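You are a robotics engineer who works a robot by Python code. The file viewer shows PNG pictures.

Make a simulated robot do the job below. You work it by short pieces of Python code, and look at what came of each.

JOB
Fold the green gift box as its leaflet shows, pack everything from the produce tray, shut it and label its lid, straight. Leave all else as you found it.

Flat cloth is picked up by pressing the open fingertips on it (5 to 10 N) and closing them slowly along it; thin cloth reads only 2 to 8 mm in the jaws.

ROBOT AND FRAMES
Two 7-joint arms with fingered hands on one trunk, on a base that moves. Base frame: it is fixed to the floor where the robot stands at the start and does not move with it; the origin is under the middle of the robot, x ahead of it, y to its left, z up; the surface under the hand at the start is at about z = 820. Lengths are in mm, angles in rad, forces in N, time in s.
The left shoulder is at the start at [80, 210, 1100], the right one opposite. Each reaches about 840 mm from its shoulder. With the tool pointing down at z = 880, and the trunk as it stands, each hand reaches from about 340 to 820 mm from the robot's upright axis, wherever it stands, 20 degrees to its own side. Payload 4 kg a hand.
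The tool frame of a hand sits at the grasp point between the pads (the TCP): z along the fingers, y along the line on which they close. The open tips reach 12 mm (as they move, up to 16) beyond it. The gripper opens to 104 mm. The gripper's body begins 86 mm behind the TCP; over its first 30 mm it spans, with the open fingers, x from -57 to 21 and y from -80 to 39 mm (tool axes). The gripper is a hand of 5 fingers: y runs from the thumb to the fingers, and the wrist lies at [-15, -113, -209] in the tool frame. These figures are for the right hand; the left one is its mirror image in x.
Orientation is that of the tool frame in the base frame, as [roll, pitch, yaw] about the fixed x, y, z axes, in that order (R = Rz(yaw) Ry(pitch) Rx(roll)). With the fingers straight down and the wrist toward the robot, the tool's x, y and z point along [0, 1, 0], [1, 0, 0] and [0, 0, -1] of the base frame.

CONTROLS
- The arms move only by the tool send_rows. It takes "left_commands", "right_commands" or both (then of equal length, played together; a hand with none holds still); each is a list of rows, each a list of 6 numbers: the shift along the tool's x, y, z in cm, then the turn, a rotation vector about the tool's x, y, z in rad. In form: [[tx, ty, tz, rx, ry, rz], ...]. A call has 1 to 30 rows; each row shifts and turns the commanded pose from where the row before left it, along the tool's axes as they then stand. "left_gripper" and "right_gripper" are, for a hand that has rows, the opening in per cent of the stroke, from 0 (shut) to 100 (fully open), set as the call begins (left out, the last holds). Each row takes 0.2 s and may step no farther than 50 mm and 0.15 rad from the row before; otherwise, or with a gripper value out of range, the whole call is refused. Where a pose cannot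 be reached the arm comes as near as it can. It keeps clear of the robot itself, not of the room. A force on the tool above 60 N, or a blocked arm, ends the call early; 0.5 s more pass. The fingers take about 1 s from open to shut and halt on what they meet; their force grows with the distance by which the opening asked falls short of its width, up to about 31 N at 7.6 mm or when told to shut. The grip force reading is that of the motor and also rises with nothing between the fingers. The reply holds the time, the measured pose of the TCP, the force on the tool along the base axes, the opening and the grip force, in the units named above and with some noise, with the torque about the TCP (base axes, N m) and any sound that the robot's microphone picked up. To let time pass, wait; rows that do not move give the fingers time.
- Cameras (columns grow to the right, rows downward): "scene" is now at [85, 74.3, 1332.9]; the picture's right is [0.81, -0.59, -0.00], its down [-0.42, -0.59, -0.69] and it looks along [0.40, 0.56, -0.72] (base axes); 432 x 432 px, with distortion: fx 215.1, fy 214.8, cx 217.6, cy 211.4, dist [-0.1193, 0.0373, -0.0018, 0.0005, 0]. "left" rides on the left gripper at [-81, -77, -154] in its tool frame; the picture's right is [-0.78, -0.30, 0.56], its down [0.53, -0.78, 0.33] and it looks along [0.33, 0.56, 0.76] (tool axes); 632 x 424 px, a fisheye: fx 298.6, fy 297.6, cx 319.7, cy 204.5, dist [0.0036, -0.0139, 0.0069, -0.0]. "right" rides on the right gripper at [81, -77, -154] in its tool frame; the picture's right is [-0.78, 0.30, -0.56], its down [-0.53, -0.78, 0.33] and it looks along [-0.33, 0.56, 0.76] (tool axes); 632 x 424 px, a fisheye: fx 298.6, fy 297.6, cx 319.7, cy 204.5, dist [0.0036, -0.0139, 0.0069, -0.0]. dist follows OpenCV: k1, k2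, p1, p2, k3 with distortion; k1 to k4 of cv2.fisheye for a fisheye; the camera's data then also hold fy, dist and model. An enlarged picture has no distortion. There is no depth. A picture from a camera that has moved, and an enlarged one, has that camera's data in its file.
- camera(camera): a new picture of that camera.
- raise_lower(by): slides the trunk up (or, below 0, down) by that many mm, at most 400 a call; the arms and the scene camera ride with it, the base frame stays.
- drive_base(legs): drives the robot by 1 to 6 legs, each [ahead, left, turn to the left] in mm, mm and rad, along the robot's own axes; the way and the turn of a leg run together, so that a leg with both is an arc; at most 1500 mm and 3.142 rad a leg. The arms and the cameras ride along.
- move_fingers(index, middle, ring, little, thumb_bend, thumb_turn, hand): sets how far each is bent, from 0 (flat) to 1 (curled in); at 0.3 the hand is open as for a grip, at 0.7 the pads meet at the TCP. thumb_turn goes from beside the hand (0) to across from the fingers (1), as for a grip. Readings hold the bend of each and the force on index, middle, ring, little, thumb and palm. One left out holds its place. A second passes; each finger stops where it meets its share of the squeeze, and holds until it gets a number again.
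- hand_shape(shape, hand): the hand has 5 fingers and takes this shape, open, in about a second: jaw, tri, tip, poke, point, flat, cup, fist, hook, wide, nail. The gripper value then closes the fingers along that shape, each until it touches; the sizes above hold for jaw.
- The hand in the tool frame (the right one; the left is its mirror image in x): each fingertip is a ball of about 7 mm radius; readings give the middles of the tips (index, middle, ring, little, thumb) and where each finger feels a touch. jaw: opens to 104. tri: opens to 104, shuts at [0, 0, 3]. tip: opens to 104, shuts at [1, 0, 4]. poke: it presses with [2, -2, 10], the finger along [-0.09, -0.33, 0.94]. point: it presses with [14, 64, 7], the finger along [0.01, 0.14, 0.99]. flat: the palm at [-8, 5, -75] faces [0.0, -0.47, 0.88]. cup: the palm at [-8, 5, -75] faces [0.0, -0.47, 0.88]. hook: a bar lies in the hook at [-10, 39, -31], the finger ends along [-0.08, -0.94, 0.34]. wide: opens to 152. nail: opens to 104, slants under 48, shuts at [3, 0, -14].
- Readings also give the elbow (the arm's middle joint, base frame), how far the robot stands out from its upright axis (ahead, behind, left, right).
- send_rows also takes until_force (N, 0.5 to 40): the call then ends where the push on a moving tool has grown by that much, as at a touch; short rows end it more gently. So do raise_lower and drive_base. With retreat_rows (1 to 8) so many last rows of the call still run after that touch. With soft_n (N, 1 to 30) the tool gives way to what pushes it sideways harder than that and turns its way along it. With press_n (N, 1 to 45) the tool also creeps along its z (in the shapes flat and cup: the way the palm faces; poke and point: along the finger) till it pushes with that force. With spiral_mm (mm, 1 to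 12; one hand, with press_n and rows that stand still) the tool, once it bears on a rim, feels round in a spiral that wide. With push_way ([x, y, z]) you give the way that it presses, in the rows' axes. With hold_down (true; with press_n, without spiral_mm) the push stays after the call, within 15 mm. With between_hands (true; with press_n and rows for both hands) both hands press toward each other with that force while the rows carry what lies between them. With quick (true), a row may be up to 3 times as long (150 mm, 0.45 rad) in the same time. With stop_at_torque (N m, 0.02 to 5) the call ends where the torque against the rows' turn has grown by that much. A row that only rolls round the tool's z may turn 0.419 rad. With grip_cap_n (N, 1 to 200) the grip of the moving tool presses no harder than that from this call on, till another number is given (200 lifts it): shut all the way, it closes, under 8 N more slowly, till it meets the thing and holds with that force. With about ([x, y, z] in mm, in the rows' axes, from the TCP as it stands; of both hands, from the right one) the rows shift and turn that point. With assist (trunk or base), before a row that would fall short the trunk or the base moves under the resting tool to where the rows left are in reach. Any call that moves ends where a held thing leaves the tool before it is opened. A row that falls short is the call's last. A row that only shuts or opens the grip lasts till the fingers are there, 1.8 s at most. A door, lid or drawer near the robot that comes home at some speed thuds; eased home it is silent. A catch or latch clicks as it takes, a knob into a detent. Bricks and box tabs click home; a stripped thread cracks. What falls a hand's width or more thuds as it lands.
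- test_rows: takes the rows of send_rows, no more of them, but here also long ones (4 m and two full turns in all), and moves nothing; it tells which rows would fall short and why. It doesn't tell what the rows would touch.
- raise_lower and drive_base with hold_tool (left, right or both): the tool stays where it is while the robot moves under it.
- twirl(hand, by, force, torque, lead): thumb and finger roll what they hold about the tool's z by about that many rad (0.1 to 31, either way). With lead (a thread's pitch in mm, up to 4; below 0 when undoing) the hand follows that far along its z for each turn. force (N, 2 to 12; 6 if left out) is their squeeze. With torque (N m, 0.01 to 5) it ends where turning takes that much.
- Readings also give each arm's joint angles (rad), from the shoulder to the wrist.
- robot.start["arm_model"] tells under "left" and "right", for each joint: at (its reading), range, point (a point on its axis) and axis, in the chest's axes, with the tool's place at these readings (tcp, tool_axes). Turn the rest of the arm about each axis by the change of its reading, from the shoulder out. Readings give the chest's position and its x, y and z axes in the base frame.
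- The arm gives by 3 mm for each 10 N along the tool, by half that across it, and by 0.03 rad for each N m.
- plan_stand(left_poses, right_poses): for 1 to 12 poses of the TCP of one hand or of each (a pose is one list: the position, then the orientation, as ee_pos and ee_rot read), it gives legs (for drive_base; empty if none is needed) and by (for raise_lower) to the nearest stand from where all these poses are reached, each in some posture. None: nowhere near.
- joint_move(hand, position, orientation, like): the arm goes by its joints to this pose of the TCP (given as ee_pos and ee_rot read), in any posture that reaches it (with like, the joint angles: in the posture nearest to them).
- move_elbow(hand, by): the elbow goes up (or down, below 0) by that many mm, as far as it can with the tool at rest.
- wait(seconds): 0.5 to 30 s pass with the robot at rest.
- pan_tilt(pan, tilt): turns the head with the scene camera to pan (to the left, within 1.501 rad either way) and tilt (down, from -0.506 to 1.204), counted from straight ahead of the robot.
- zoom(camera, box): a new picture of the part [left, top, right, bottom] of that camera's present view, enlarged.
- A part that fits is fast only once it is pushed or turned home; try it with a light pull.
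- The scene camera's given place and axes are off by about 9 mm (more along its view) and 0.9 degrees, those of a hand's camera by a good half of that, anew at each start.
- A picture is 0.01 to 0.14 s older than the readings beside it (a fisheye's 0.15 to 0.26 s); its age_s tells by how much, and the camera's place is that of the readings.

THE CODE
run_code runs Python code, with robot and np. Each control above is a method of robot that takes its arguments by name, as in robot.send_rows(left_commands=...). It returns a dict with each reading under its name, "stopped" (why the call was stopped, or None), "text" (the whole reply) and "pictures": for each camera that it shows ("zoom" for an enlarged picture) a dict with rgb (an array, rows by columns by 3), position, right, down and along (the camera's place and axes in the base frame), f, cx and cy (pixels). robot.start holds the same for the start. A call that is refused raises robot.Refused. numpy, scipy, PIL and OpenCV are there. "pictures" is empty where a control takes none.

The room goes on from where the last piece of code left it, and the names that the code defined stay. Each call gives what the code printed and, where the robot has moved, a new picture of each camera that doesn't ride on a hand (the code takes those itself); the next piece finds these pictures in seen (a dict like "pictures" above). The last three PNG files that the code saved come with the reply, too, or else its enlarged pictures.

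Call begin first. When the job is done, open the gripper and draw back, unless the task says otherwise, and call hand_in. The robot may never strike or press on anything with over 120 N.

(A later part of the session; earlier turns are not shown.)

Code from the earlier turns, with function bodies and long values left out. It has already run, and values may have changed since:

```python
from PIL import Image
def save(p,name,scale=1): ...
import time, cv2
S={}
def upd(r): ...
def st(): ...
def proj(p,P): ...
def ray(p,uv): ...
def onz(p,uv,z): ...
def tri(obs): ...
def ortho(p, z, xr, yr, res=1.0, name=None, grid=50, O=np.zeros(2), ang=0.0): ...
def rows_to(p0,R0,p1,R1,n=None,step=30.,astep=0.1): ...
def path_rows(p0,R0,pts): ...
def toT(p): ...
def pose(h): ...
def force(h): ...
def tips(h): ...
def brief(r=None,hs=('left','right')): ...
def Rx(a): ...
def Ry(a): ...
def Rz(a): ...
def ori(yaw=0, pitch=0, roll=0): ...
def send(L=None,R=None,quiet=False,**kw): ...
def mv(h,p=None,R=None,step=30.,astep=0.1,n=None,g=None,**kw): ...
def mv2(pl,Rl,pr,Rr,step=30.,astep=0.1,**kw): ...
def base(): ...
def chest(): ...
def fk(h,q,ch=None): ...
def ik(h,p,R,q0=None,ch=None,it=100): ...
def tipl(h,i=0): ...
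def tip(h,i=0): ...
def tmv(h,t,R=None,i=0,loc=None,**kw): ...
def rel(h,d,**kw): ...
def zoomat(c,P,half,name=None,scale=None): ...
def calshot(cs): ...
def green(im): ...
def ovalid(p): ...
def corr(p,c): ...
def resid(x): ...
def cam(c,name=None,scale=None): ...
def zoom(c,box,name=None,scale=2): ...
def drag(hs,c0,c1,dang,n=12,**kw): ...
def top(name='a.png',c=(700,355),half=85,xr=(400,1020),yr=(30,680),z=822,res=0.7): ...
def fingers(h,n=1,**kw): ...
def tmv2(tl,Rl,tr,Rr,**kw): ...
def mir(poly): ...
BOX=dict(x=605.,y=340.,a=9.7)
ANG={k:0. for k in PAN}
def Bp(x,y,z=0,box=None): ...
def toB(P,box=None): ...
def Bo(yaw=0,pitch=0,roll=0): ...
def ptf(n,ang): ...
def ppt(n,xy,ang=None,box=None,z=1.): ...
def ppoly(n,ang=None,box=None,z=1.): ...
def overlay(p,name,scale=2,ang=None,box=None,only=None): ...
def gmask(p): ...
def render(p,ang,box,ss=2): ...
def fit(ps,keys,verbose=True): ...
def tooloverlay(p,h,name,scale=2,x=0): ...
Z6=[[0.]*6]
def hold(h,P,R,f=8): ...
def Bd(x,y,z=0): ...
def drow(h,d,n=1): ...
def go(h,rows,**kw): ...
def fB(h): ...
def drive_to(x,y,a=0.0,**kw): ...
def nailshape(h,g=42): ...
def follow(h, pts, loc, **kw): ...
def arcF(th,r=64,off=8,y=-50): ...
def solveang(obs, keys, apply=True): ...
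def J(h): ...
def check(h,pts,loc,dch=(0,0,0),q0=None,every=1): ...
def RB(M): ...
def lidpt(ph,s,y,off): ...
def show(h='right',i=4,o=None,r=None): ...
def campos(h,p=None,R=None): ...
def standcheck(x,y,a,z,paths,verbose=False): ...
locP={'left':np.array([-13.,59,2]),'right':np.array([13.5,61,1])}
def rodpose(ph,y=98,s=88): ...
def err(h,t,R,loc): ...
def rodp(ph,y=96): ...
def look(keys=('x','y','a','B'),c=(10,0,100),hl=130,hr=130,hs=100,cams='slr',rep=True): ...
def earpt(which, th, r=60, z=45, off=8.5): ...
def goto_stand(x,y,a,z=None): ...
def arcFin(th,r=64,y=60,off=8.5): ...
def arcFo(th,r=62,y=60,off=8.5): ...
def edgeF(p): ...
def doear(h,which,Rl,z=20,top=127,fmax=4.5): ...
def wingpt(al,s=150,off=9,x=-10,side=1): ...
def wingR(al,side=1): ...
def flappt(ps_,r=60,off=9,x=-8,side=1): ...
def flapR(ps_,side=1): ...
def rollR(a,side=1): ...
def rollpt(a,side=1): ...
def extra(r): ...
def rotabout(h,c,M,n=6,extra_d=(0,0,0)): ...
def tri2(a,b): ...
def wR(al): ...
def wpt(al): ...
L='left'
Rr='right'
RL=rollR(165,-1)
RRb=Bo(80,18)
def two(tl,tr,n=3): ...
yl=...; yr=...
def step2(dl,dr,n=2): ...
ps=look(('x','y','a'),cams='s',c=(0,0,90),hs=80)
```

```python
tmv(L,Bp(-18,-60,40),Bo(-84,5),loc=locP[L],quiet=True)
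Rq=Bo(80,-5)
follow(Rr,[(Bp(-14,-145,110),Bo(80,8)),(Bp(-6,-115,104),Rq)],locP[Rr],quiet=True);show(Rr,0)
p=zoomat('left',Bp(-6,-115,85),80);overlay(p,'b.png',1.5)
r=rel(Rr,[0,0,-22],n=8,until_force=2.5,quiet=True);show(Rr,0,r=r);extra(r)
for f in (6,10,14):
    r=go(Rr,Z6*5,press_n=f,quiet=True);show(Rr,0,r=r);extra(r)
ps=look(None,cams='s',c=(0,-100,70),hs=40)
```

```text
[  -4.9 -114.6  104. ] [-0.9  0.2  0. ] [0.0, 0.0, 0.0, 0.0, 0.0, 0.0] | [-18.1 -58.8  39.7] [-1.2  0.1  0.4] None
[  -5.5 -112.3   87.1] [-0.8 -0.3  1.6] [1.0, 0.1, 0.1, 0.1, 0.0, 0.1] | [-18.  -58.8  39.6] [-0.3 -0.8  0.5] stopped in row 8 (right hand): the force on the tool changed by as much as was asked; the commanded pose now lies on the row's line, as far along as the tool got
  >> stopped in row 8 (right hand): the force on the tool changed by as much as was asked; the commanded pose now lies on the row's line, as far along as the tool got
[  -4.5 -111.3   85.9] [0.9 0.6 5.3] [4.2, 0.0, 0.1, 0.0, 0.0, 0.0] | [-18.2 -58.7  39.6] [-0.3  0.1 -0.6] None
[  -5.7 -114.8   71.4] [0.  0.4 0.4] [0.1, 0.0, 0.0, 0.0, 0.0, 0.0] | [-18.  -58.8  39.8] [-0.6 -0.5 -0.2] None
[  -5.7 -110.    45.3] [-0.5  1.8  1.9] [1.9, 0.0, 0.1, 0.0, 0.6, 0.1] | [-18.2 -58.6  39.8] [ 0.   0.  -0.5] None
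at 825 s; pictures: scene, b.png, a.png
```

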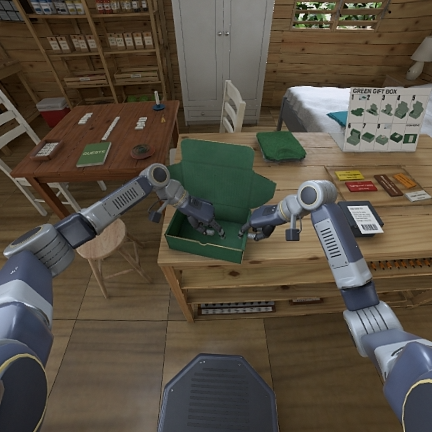

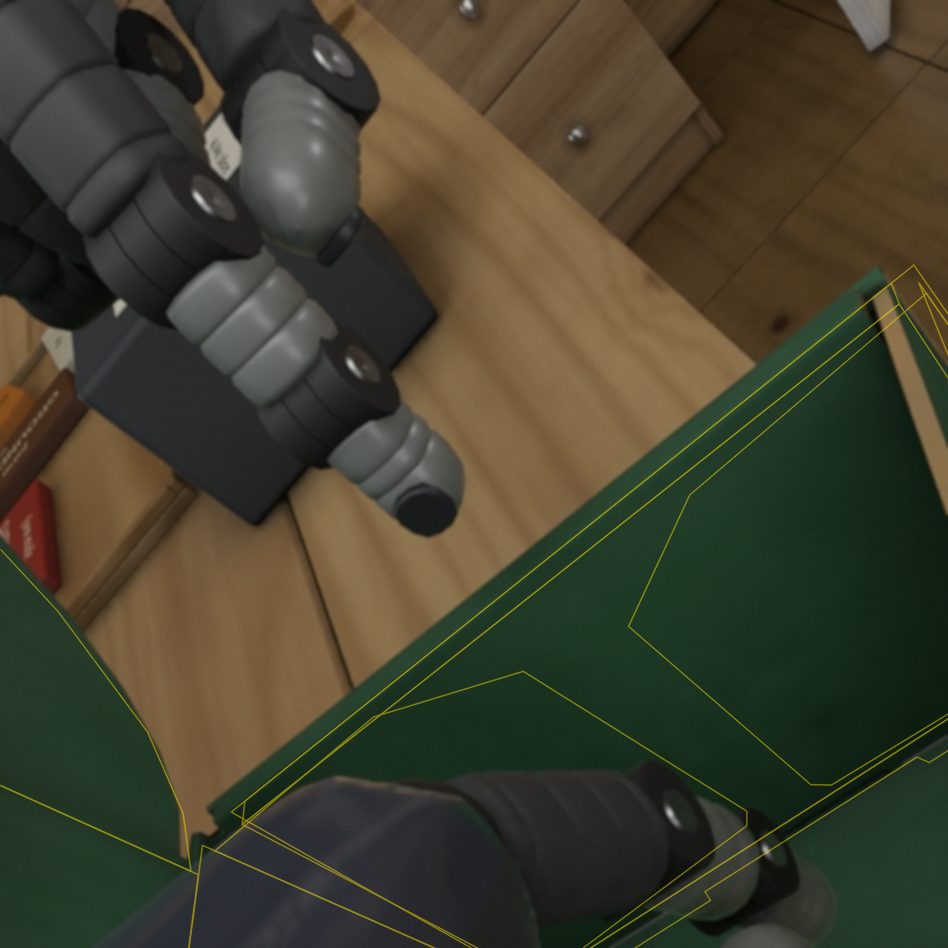

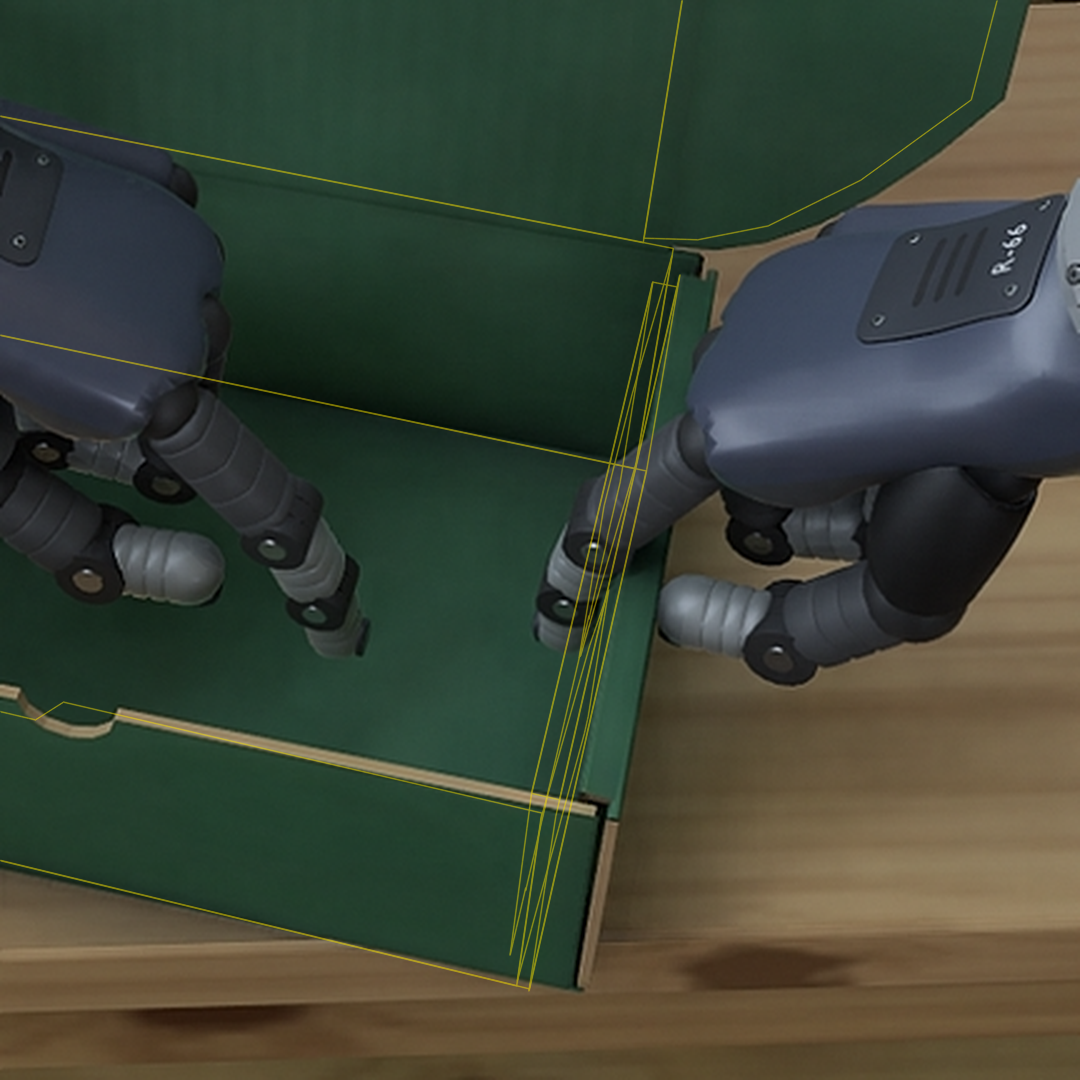

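```python
r=rel(Rr,Bd(0,1.5,62),step=12,quiet=True);show(Rr,0,r=r)
ps=look(('x','y','a'),cams='s',c=(0,0,90),hs=80)
p=zoomat('scene',Bp(0,-115,80),36);overlay(p,'b.png',2.5)
p=zoomat('right',Bp(-20,-115,80),110);overlay(p,'c.png',1.5)
show(Rr,0)
```

```text
[  -7.9 -109.4  106.9] [-0.1 -0.4  0.7] [0.1, 0.0, 0.0, 0.1, 0.0, 0.0] | [-18.1 -58.8  39.7] [0.1 0.2 0.4] None
{'x': 504.1, 'y': 484.8, 'a': -17.8} {}
[   8.7 -100.   106.8] [-0.4 -0.2  0.1] [0.0, 0.1, 0.1, 0.0, 0.1, 0.0] | [ -2.5 -49.7  39.7] [ 1.3 -0.7  0.3] None
at 827 s; pictures: scene, a.png, b.png, c.png
```

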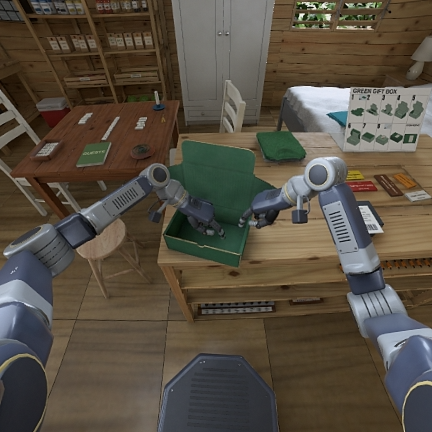

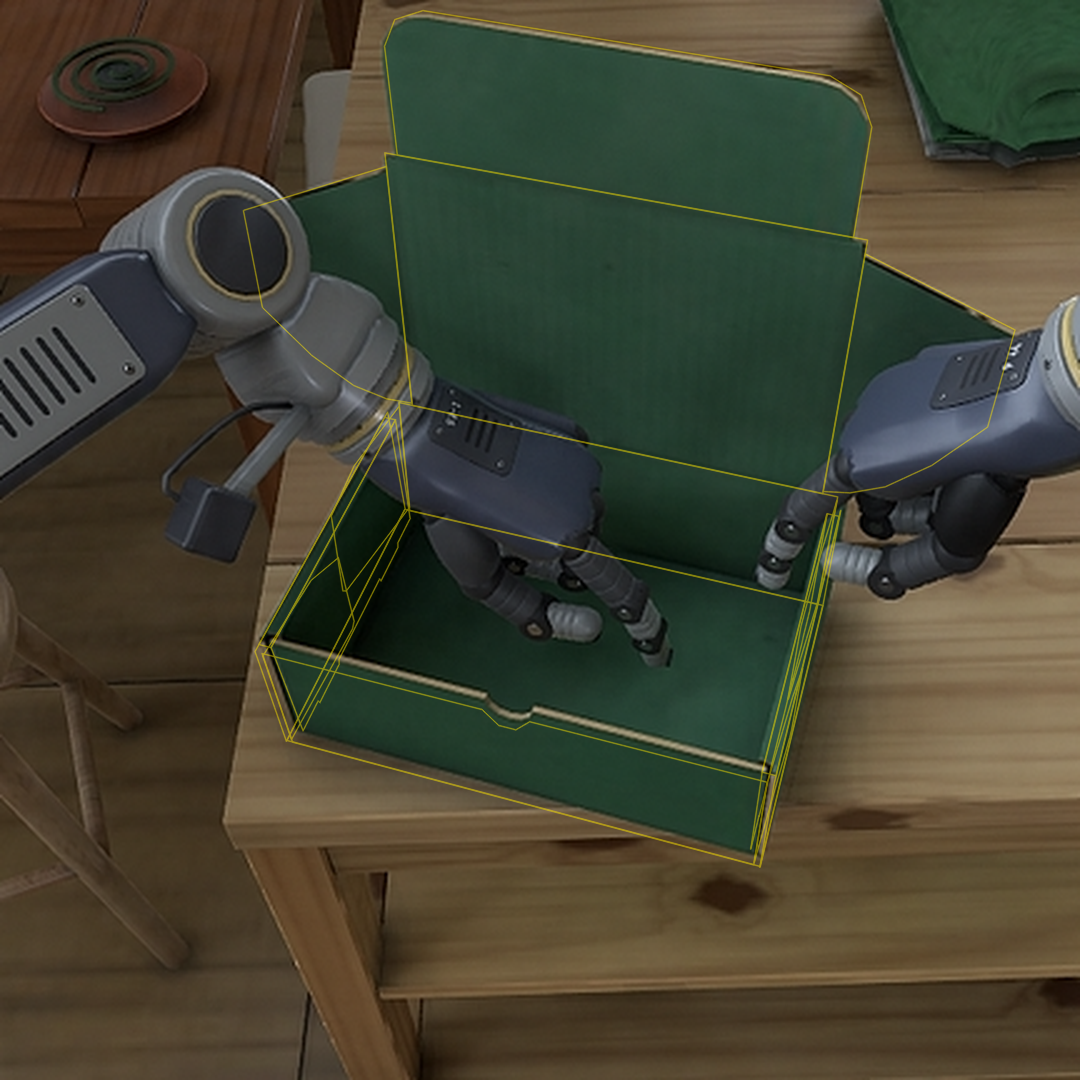

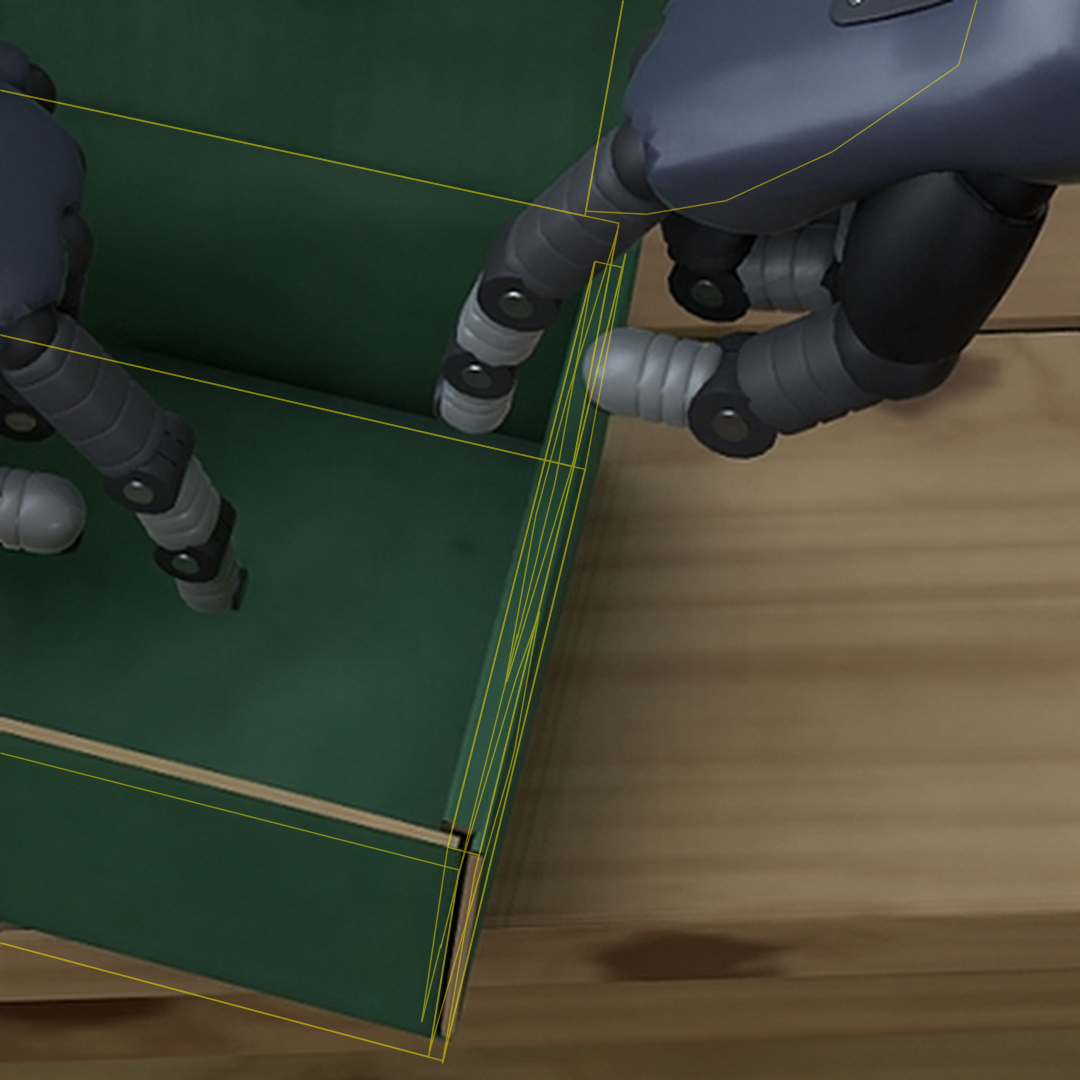

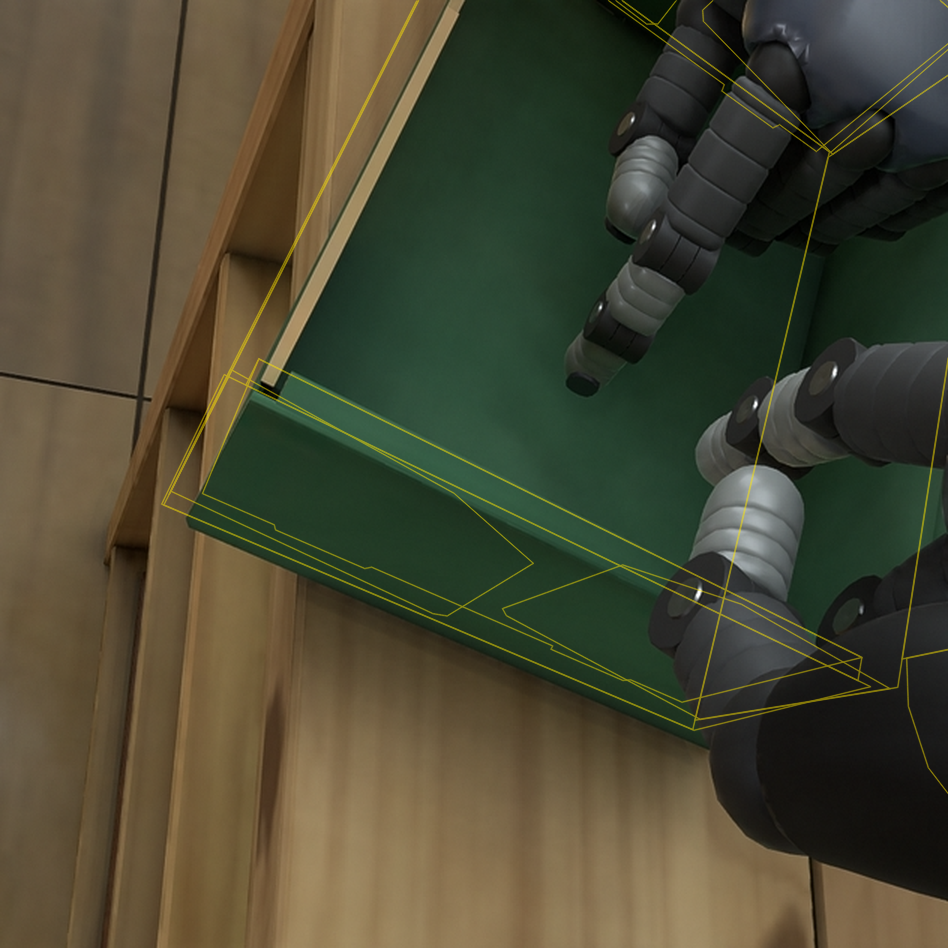

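```python
tmv(Rr,tip(Rr)+Bd(-25,-17,0),Rq,loc=locP[Rr],quiet=True)
tmv(L,tip(L)+Bd(-15,10,0),Bo(-80,-5),loc=locP[L],quiet=True)
hold(L,np.r_[tip(L)[:2],829.],pose(L)[1],10)
ps=look(('x','y','a','B'),cams='s',c=(0,0,90),hs=80)
p=zoomat('scene',Bp(0,-115,80),36);overlay(p,'b.png',2.5)
p=zoomat('right',Bp(-20,-115,80),110);overlay(p,'c.png',1.5)
show(Rr,0)
```

```text
hold left [-17.7 -39.8   8.4] [0.4 3.1 9.5] [9.7, 0.1, 0.0, 0.0, 0.0, 0.1] None
{'x': 509.5, 'y': 483.0, 'a': -18.4} {'B': 85.9}
[ -18.4 -116.   104.7] [ 0.4 -0.  -0.7] [0.0, 0.1, 0.1, 0.1, 0.1, 0.0] | [-23.4 -40.2   8.4] [-0.2  3.   8.7] None
at 832 s; pictures: scene, a.png, b.png, c.png
```

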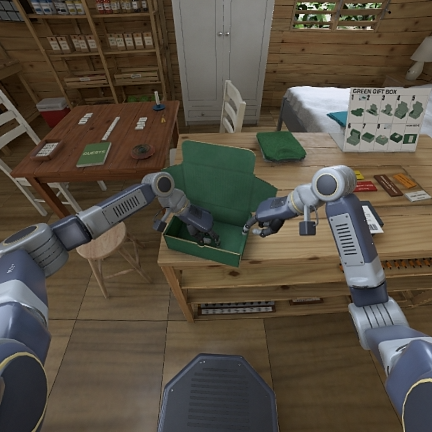

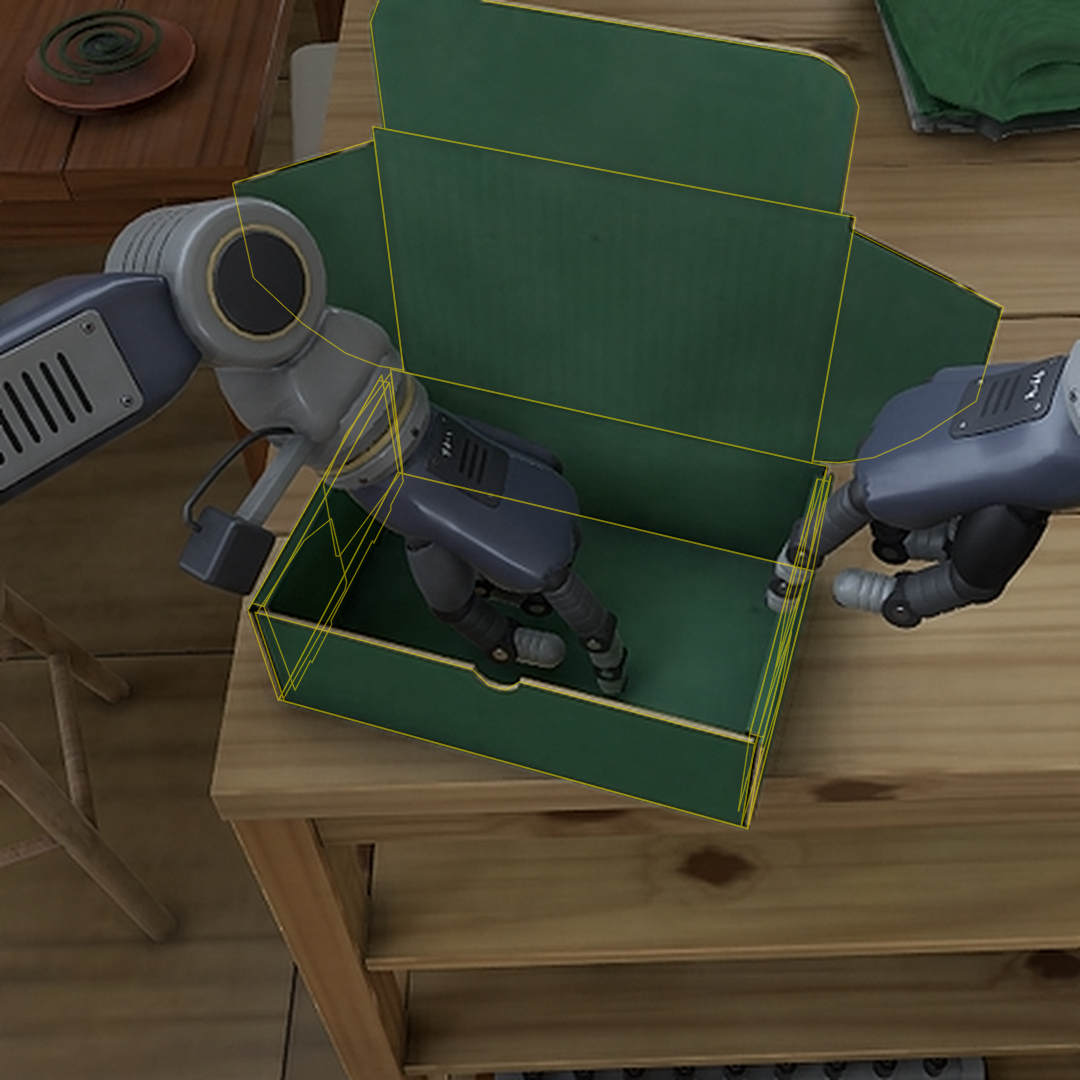

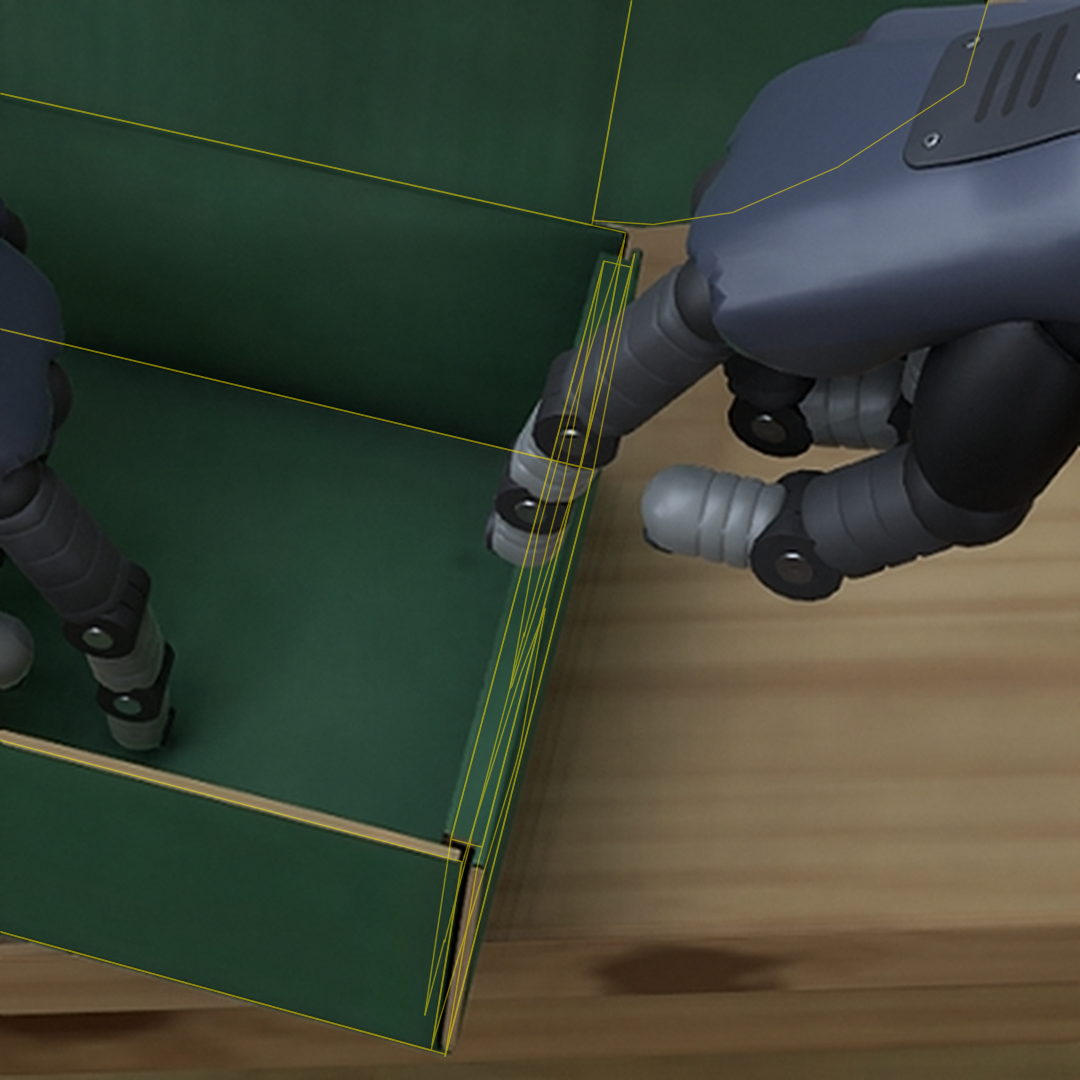

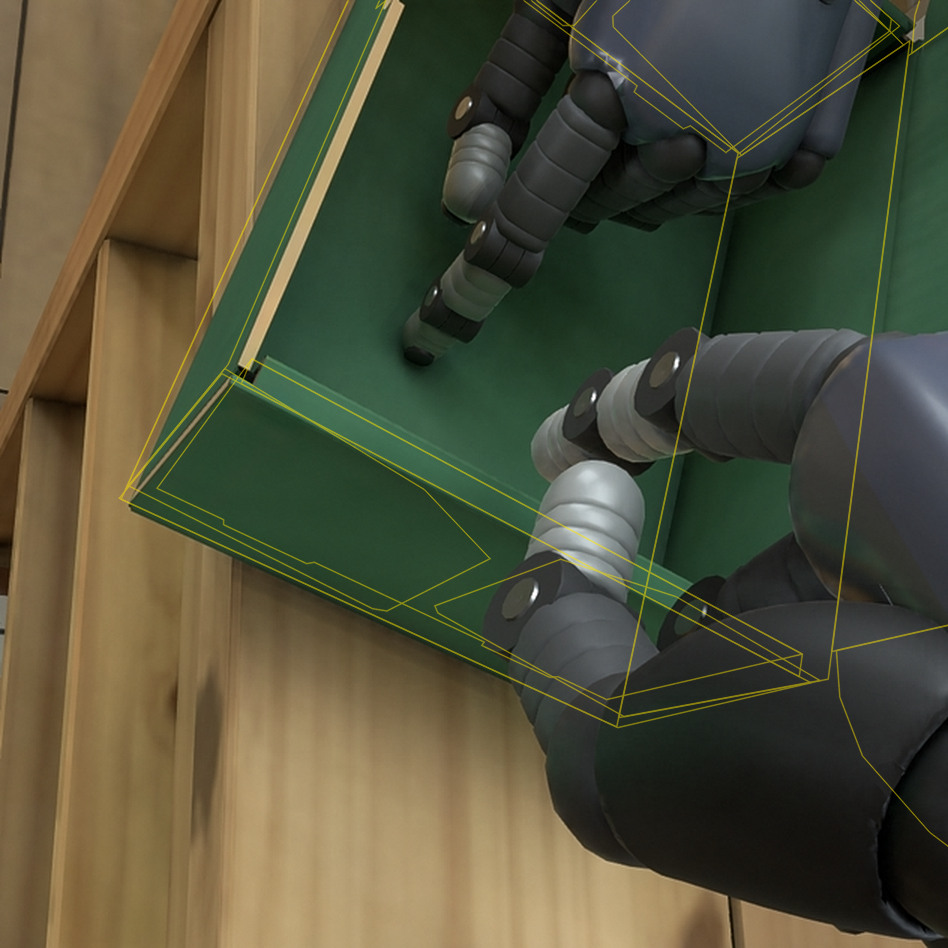

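```python
Rq=Bo(80,-7)
tmv(Rr,Bp(-6,-118,96),Rq,loc=locP[Rr],quiet=True);show(Rr,0)
r=rel(Rr,[0,0,-14],n=7,until_force=2,quiet=True);show(Rr,0,r=r)
for k in range(8):
    r=go(Rr,drow(Rr,[0,0,-1.5],2)+Z6,quiet=True);show(Rr,0,r=r);extra(r)
    if force(Rr)[2]>14 or toB(tip(Rr))[2]<82: break
ps=look(None,cams='s',c=(0,-100,70),hs=40)
```

```text
[  -6.2 -116.7   95.4] [-0.7 -0.9  0. ] [0.0, 0.0, 0.1, 0.0, 0.0, 0.0] | [-23.4 -39.8   8.5] [-0.5  4.2  9.4] None
[  -7.9 -116.2   87.8] [ 1.2 -0.8  1.9] [1.7, 0.1, 0.0, 0.0, 0.0, 0.0] | [-21.8 -40.    7.8] [ 0.3  2.3 10.4] stopped in row 7 (right hand): the force on the tool changed by as much as was asked; the commanded pose now lies on the row's line, as far along as the tool got
[  -7.4 -115.7   86.3] [ 1.3 -0.4  3.3] [3.4, 0.1, 0.1, 0.0, 0.1, 0.0] | [-21.7 -37.7   8.9] [ 0.1  2.9 10.5] None
[  -7.8 -115.6   86.8] [ 0.1 -0.6  2.7] [3.6, 0.1, 0.1, 0.0, 0.0, 0.0] | [-21.6 -40.1   8.3] [-0.8  3.3 10.6] None
[  -8.2 -115.5   86.5] [-0.1 -0.8  6. ] [6.5, 0.0, 0.0, 0.0, 0.0, 0.0] | [-21.3 -38.6   8.5] [-0.1  2.7  9. ] None
[  -7.7 -115.6   85.8] [ 0.2 -0.6  8.2] [7.3, 0.0, 0.0, 0.0, 0.0, 0.0] | [-21.7 -40.1   9.5] [0.8 2.7 9.5] None
[  -7.  -114.6   86.7] [1.  0.1 7.2] [7.7, 0.0, 0.1, 0.0, 0.0, 0.0] | [-22. -39.   9.] [0.6 1.3 9.4] None
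[  -6.5 -116.7   85. ] [-0.9 -2.2 10.4] [10.6, 0.1, 0.0, 0.1, 0.1, 0.1] | [-22.4 -39.    9.2] [-0.8  2.6  9.2] None
[  -6.8 -115.4   84.9] [-0.8 -0.6 10.9] [10.6, 0.1, 0.0, 0.0, 0.0, 0.0] | [-22.2 -39.9   9.3] [-0.1  2.1 10.4] None
[  -8.5 -115.1   85.1] [-1.2 -1.6 15.5] [15.2, 0.1, 0.1, 0.0, 0.0, 0.0] | [-23.3 -38.5   8.2] [ 0.4  2.8 10.3] None
at 844 s; pictures: scene, a.png
```

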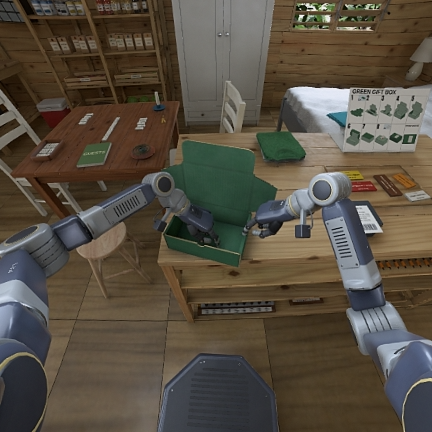

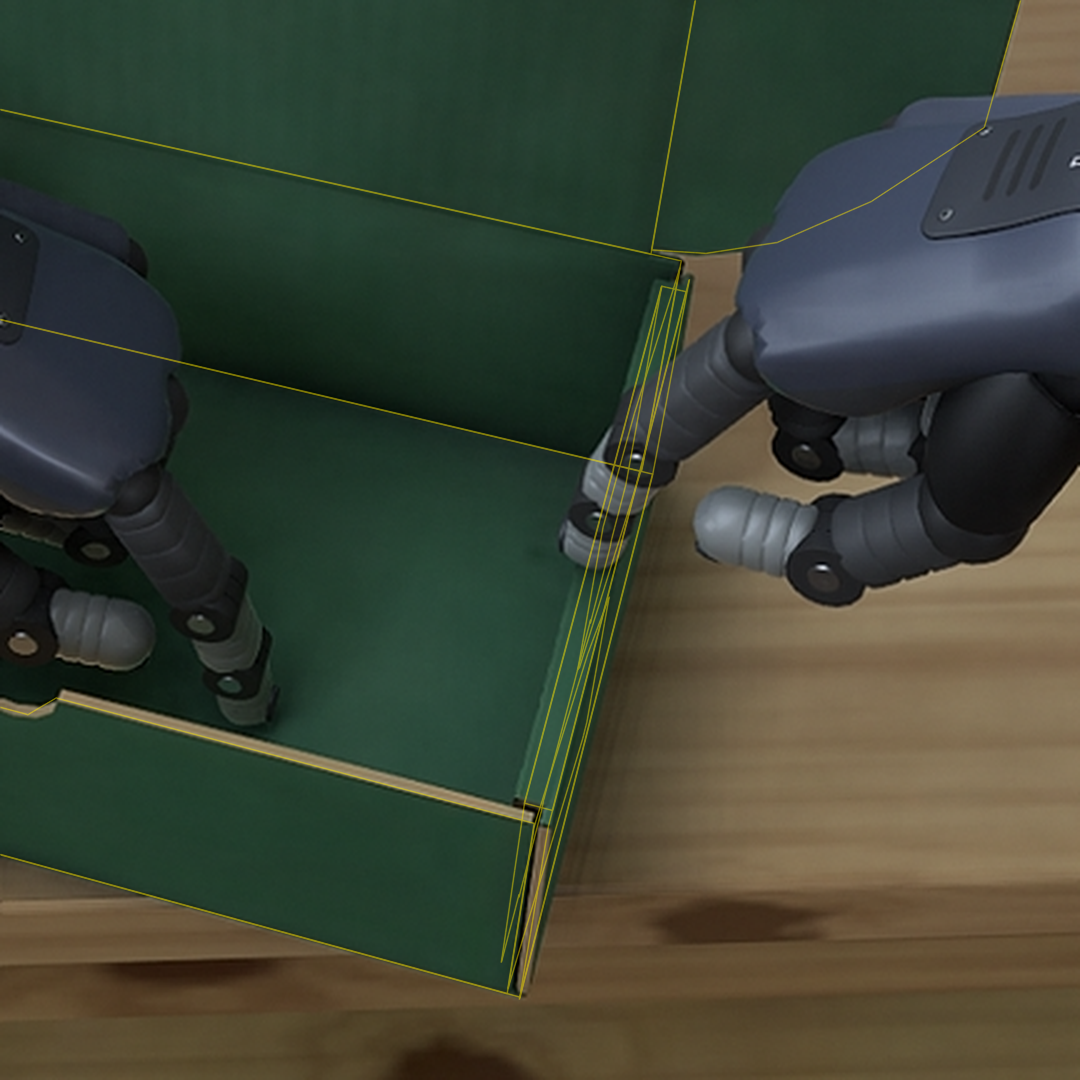

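```python
r=go(Rr,drow(Rr,[0,0,8],3)+Z6,quiet=True);show(Rr,0,r=r);extra(r)
r=tmv(L,Bp(10,-20,75),Bo(-84,12),loc=locP[L],quiet=True);extra(r)
p=zoomat('left',Bp(-40,-110,5),45);overlay(p,'a.png',1.5);
p=zoomat('left',Bp(0,-110,25),110);save(p,'b.png',1.5)
print(toB(p['position']))
p=zoomat('right',Bp(0,110,5),60);save(p,'c.png',1.5)
```

```text
[  -7.3 -115.3   87. ] [ 0.2 -0.2  4.6] [4.9, 0.1, 0.0, 0.0, 0.0, 0.1] | [-21.9 -39.8   9.5] [0.3 2.6 9.4] None
[-73.148 137.72  202.812]
at 846 s; pictures: scene, a.png, b.png, c.png
```

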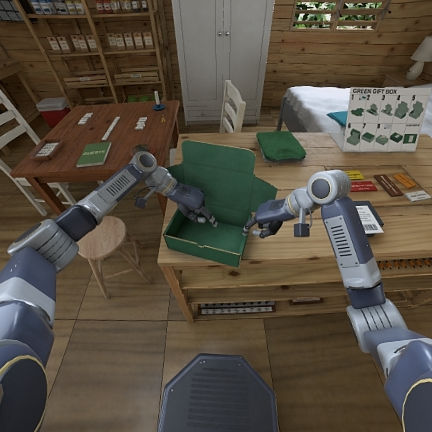

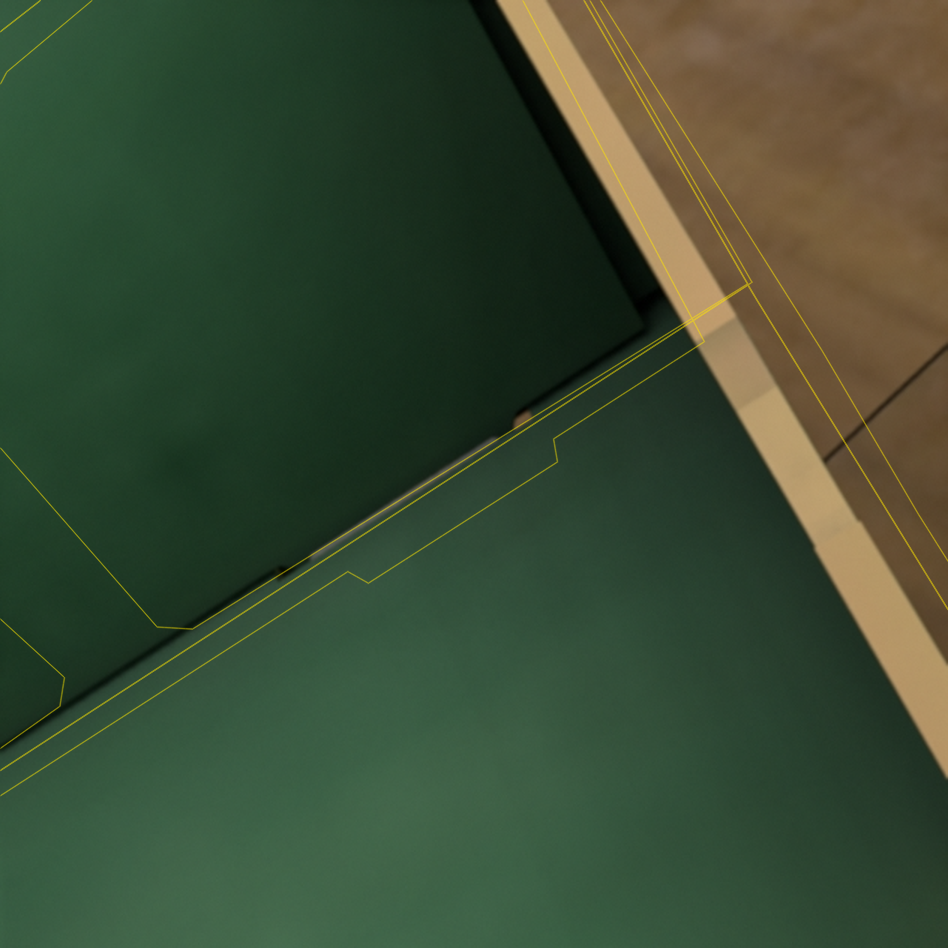

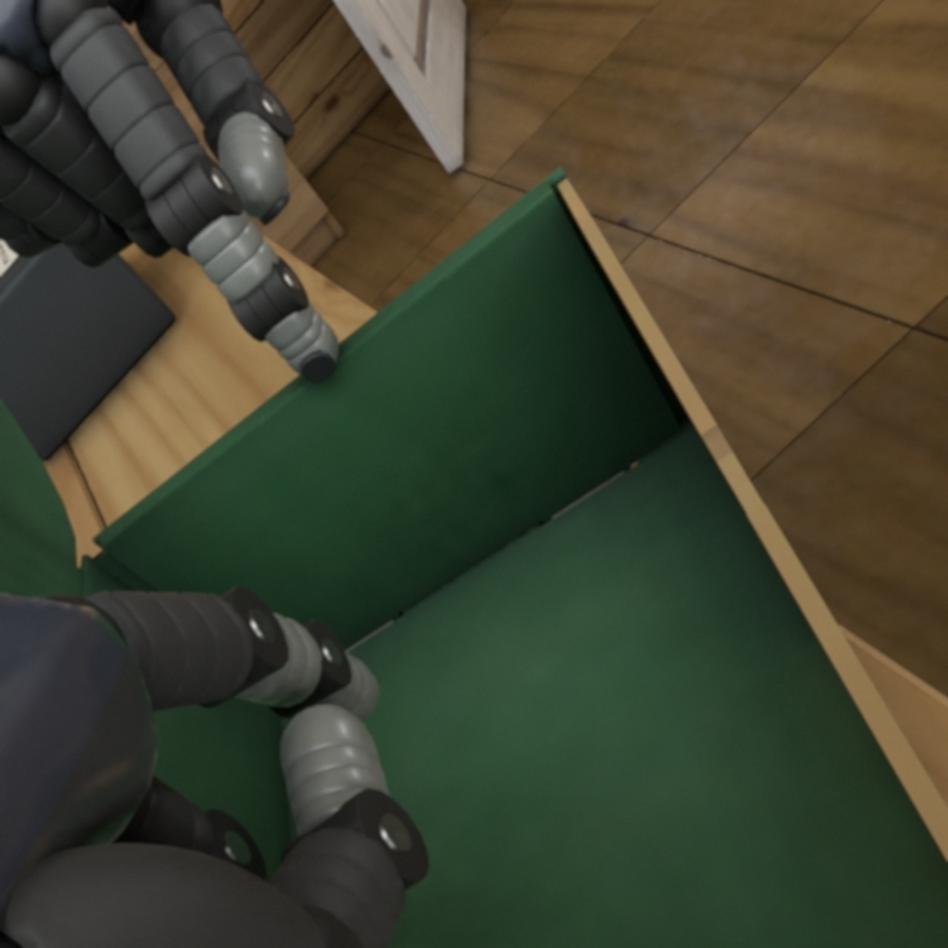

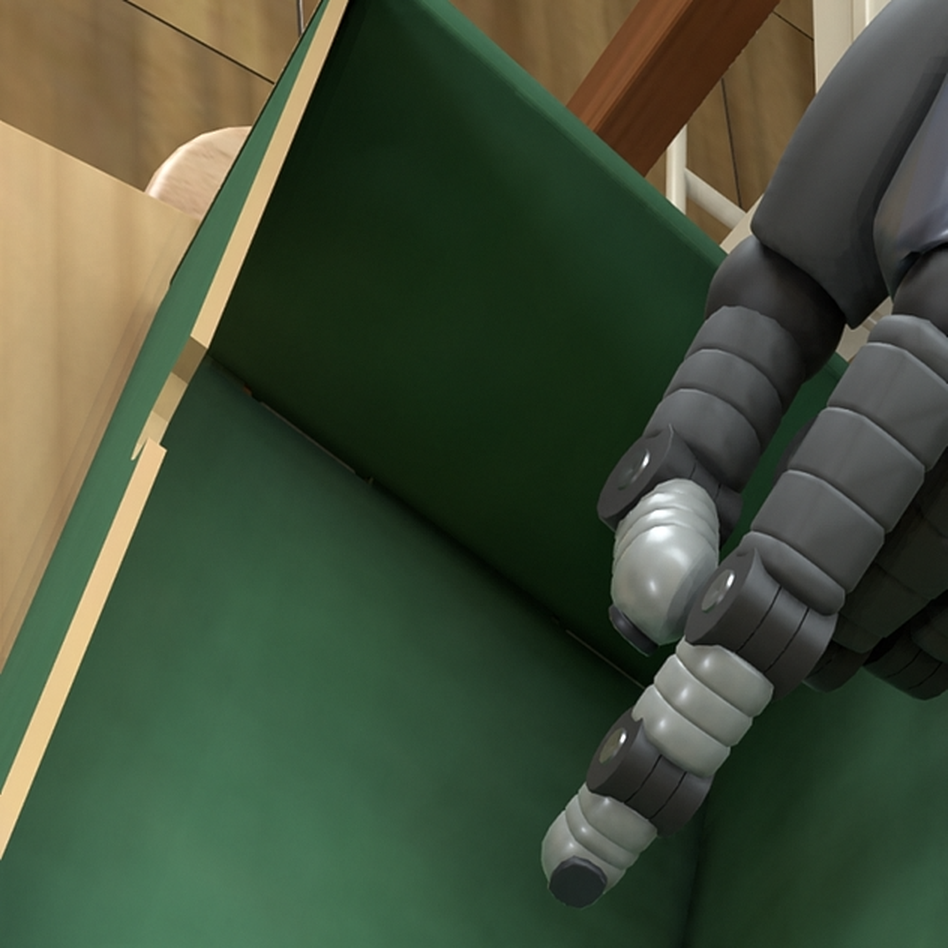

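```python
print([k for k in S if 'hear' in k or 'sound' in k], [S[k] for k in S if 'hear' in k or 'sound' in k])
def gam(p,g=0.55):
    q=dict(p);q['rgb']=(255*(p['rgb']/255.)**g).astype(np.uint8);return q
def wallortho(p,y,xr=(-80,80),zr=(-10,20),res=0.15):
    xs=np.arange(xr[0],xr[1],res);zs=np.arange(zr[1],zr[0],-res)
    X,Z=np.meshgrid(xs,zs);P=np.stack([X,np.full_like(X,y),Z],-1)@Rz(BOX['a']).T+[BOX['x'],BOX['y'],820]
    uv=proj(p,P).astype(np.float32);return cv2.remap(np.ascontiguousarray(p['rgb']).astype(np.uint8),uv[...,0],uv[...,1],cv2.INTER_CUBIC)
a=zoomat('left',Bp(-30,-112,2),55);b=zoomat('right',Bp(-30,112,2),55)
print(toB(a['position']),toB(b['position']))
Image.fromarray(np.r_[wallortho(gam(a),-112,(-80,20),res=0.1),wallortho(gam(b),112,(-80,20),res=0.1)]).save('a.png')
```

```text
['heard'] ['click, click']
[-73.148 137.72  202.812] [ -96.544 -223.864  256.22 ]
at 846 s; pictures: a.png
```

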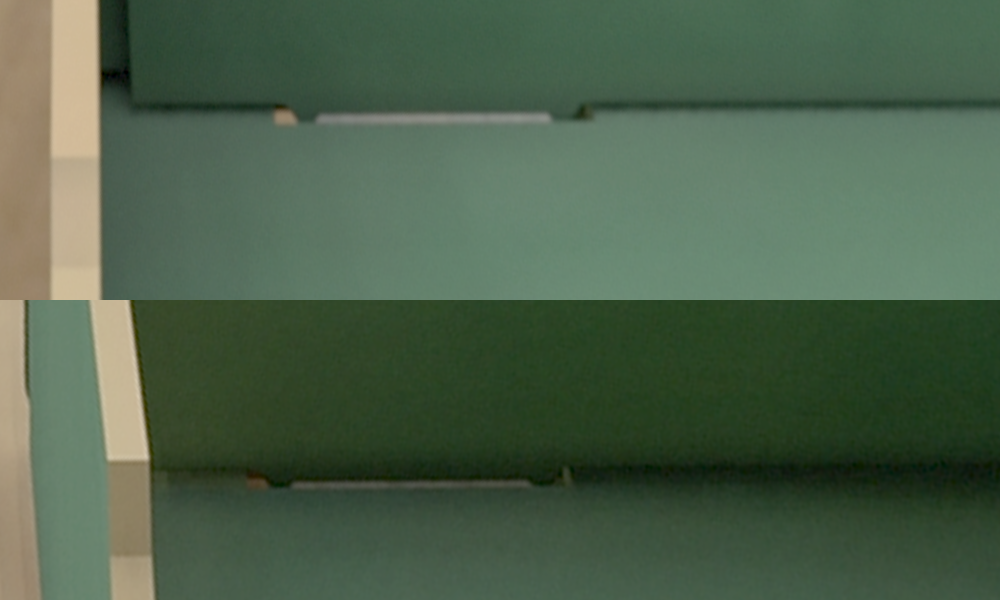

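```python
HEARD=[]
S.pop('heard',None)
def upd(r):
    for k,v in r.items():
        if k not in('pictures','text'): S[k]=v
    if r.get('heard'): HEARD.append((r.get('time'),r['heard']));print('   HEARD:',r['heard'])
    return r
rel(Rr,[0,0,20],quiet=True)
tmv(L,Bp(-22,-30,40),Bo(-80,-5),loc=locP[L],quiet=True)
hold(L,Bp(-22,-30,9),pose(L)[1],8)
ps=look(('x','y','a','B'),cams='s',c=(0,0,90),hs=80)
Rq=Bo(25,-7)
def pressat(x,y=-116.5,fmax=20,h='right',R=None):
    R=Rq if R is None else R
    tmv(h,Bp(x,y,100),R,loc=locP[h],quiet=True);tmv(h,Bp(x,y,93),R,loc=locP[h],quiet=True,n=2)
    r=rel(h,[0,0,-12],n=6,until_force=2,quiet=True);show(h,0)
    for k in range(9):
        r=go(h,drow(h,[0,0,-2],2)+Z6,quiet=True)
        if force(h)[2]>fmax or toB(tip(h))[2]<82: break
    show(h,0);rel(h,[0,0,28],quiet=True)
pressat(35)
pressat(-35)
ps=look(None,cams='s',c=(0,-100,70),hs=40)
```

```text
hold left [-22.8 -32.5   7.8] [0.8 2.6 7.8] [6.9, 0.0, 0.1, 0.0, 0.1, 0.0] None
{'x': 509.4, 'y': 483.0, 'a': -18.3} {'B': 85.8}
[  35.6 -115.5   87.5] [ 1.1 -0.4  0.8] [0.6, 0.1, 0.0, 0.0, 0.1, 0.1] | [-21.9 -31.9   8.3] [-0.2  2.3  9.6] None
[  37.5 -112.8   85.2] [-6.1 -3.  21.6] [21.2, 0.0, 0.0, 0.1, 0.0, 0.1] | [-22.3 -32.7   8.4] [1.9 1.6 7.6] None
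[ -31.5 -116.8   87.1] [0.6 0.8 0.4] [0.9, 0.0, 0.0, 0.0, 0.1, 0.0] | [-23.5 -32.7   8.6] [-1.9  1.4  8.1] None
[ -31.1 -115.4   86.1] [-5.6 -2.4 20.8] [21.0, 0.0, 0.0, 0.0, 0.1, 0.1] | [-21.9 -33.5   8.2] [0.3 0.1 6.5] None
at 877 s; pictures: scene, a.png
```

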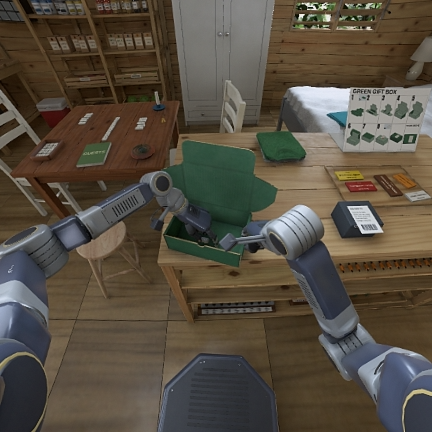

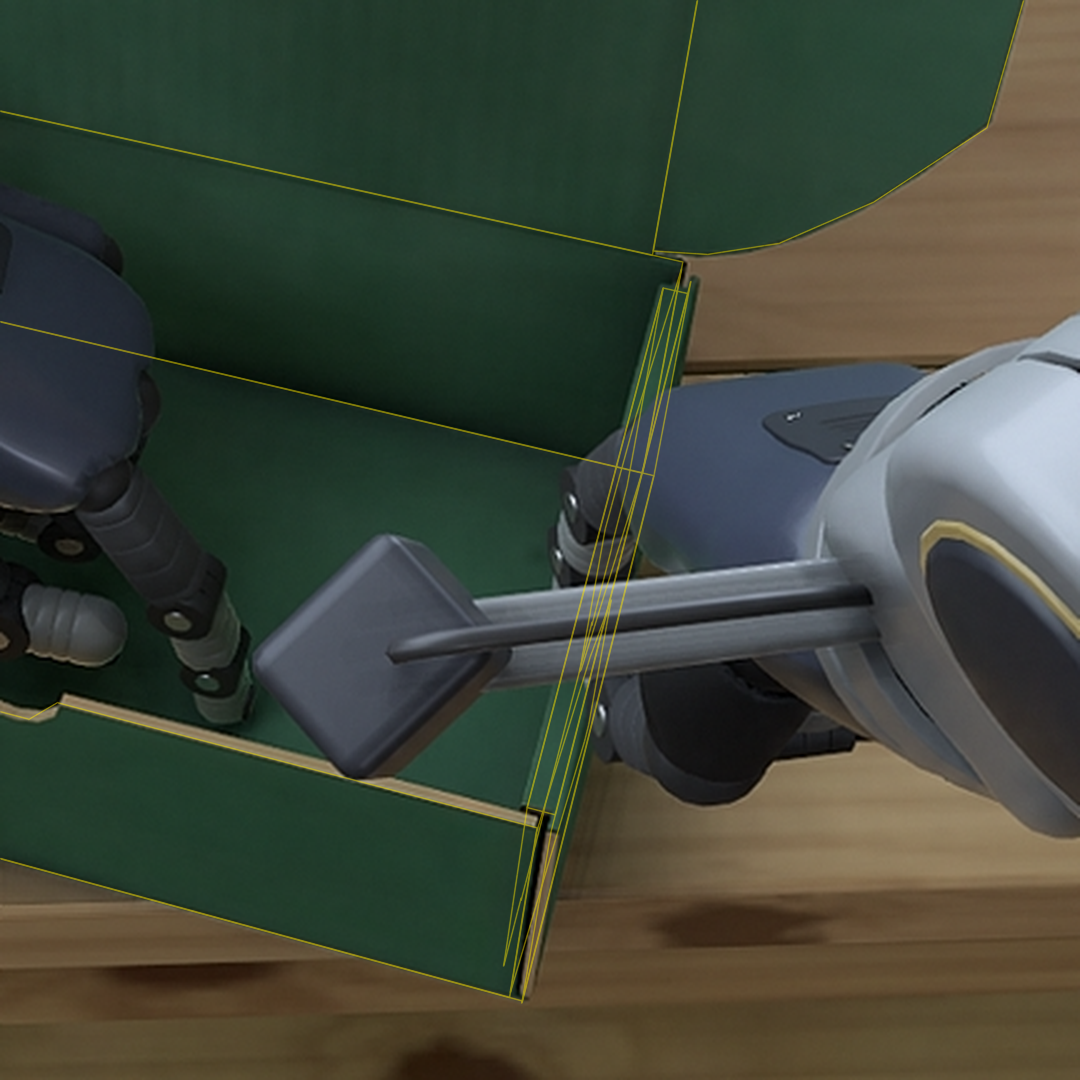

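```python
a0,b0_=a,b
tmv(Rr,Bp(-7,-116,110),Bo(80,-7),loc=locP[Rr],quiet=True)
r=tmv(L,Bp(10,-20,75),Bo(-84,12),loc=locP[L],quiet=True);st()
a=zoomat('left',Bp(-30,-112,2),55)
print(toB(a['position']))
Image.fromarray(np.r_[wallortho(gam(a0),-112,(-80,20),(0,20),res=0.1),wallortho(gam(a),-112,(-80,20),(0,20),res=0.1),wallortho(gam(b0_),112,(-80,20),(-7,13),res=0.1)]).save('a.png')
# close view of the front top corners
c=zoomat('right',Bp(-77,-116,76),40);save(gam(c),'b.png',1.2)
d=zoomat('left',Bp(-77,116,76),40);save(gam(d),'c.png',1.2)
```

```text
[-76.763 139.631 203.515]
at 882 s; pictures: scene, a.png, b.png, c.png
```

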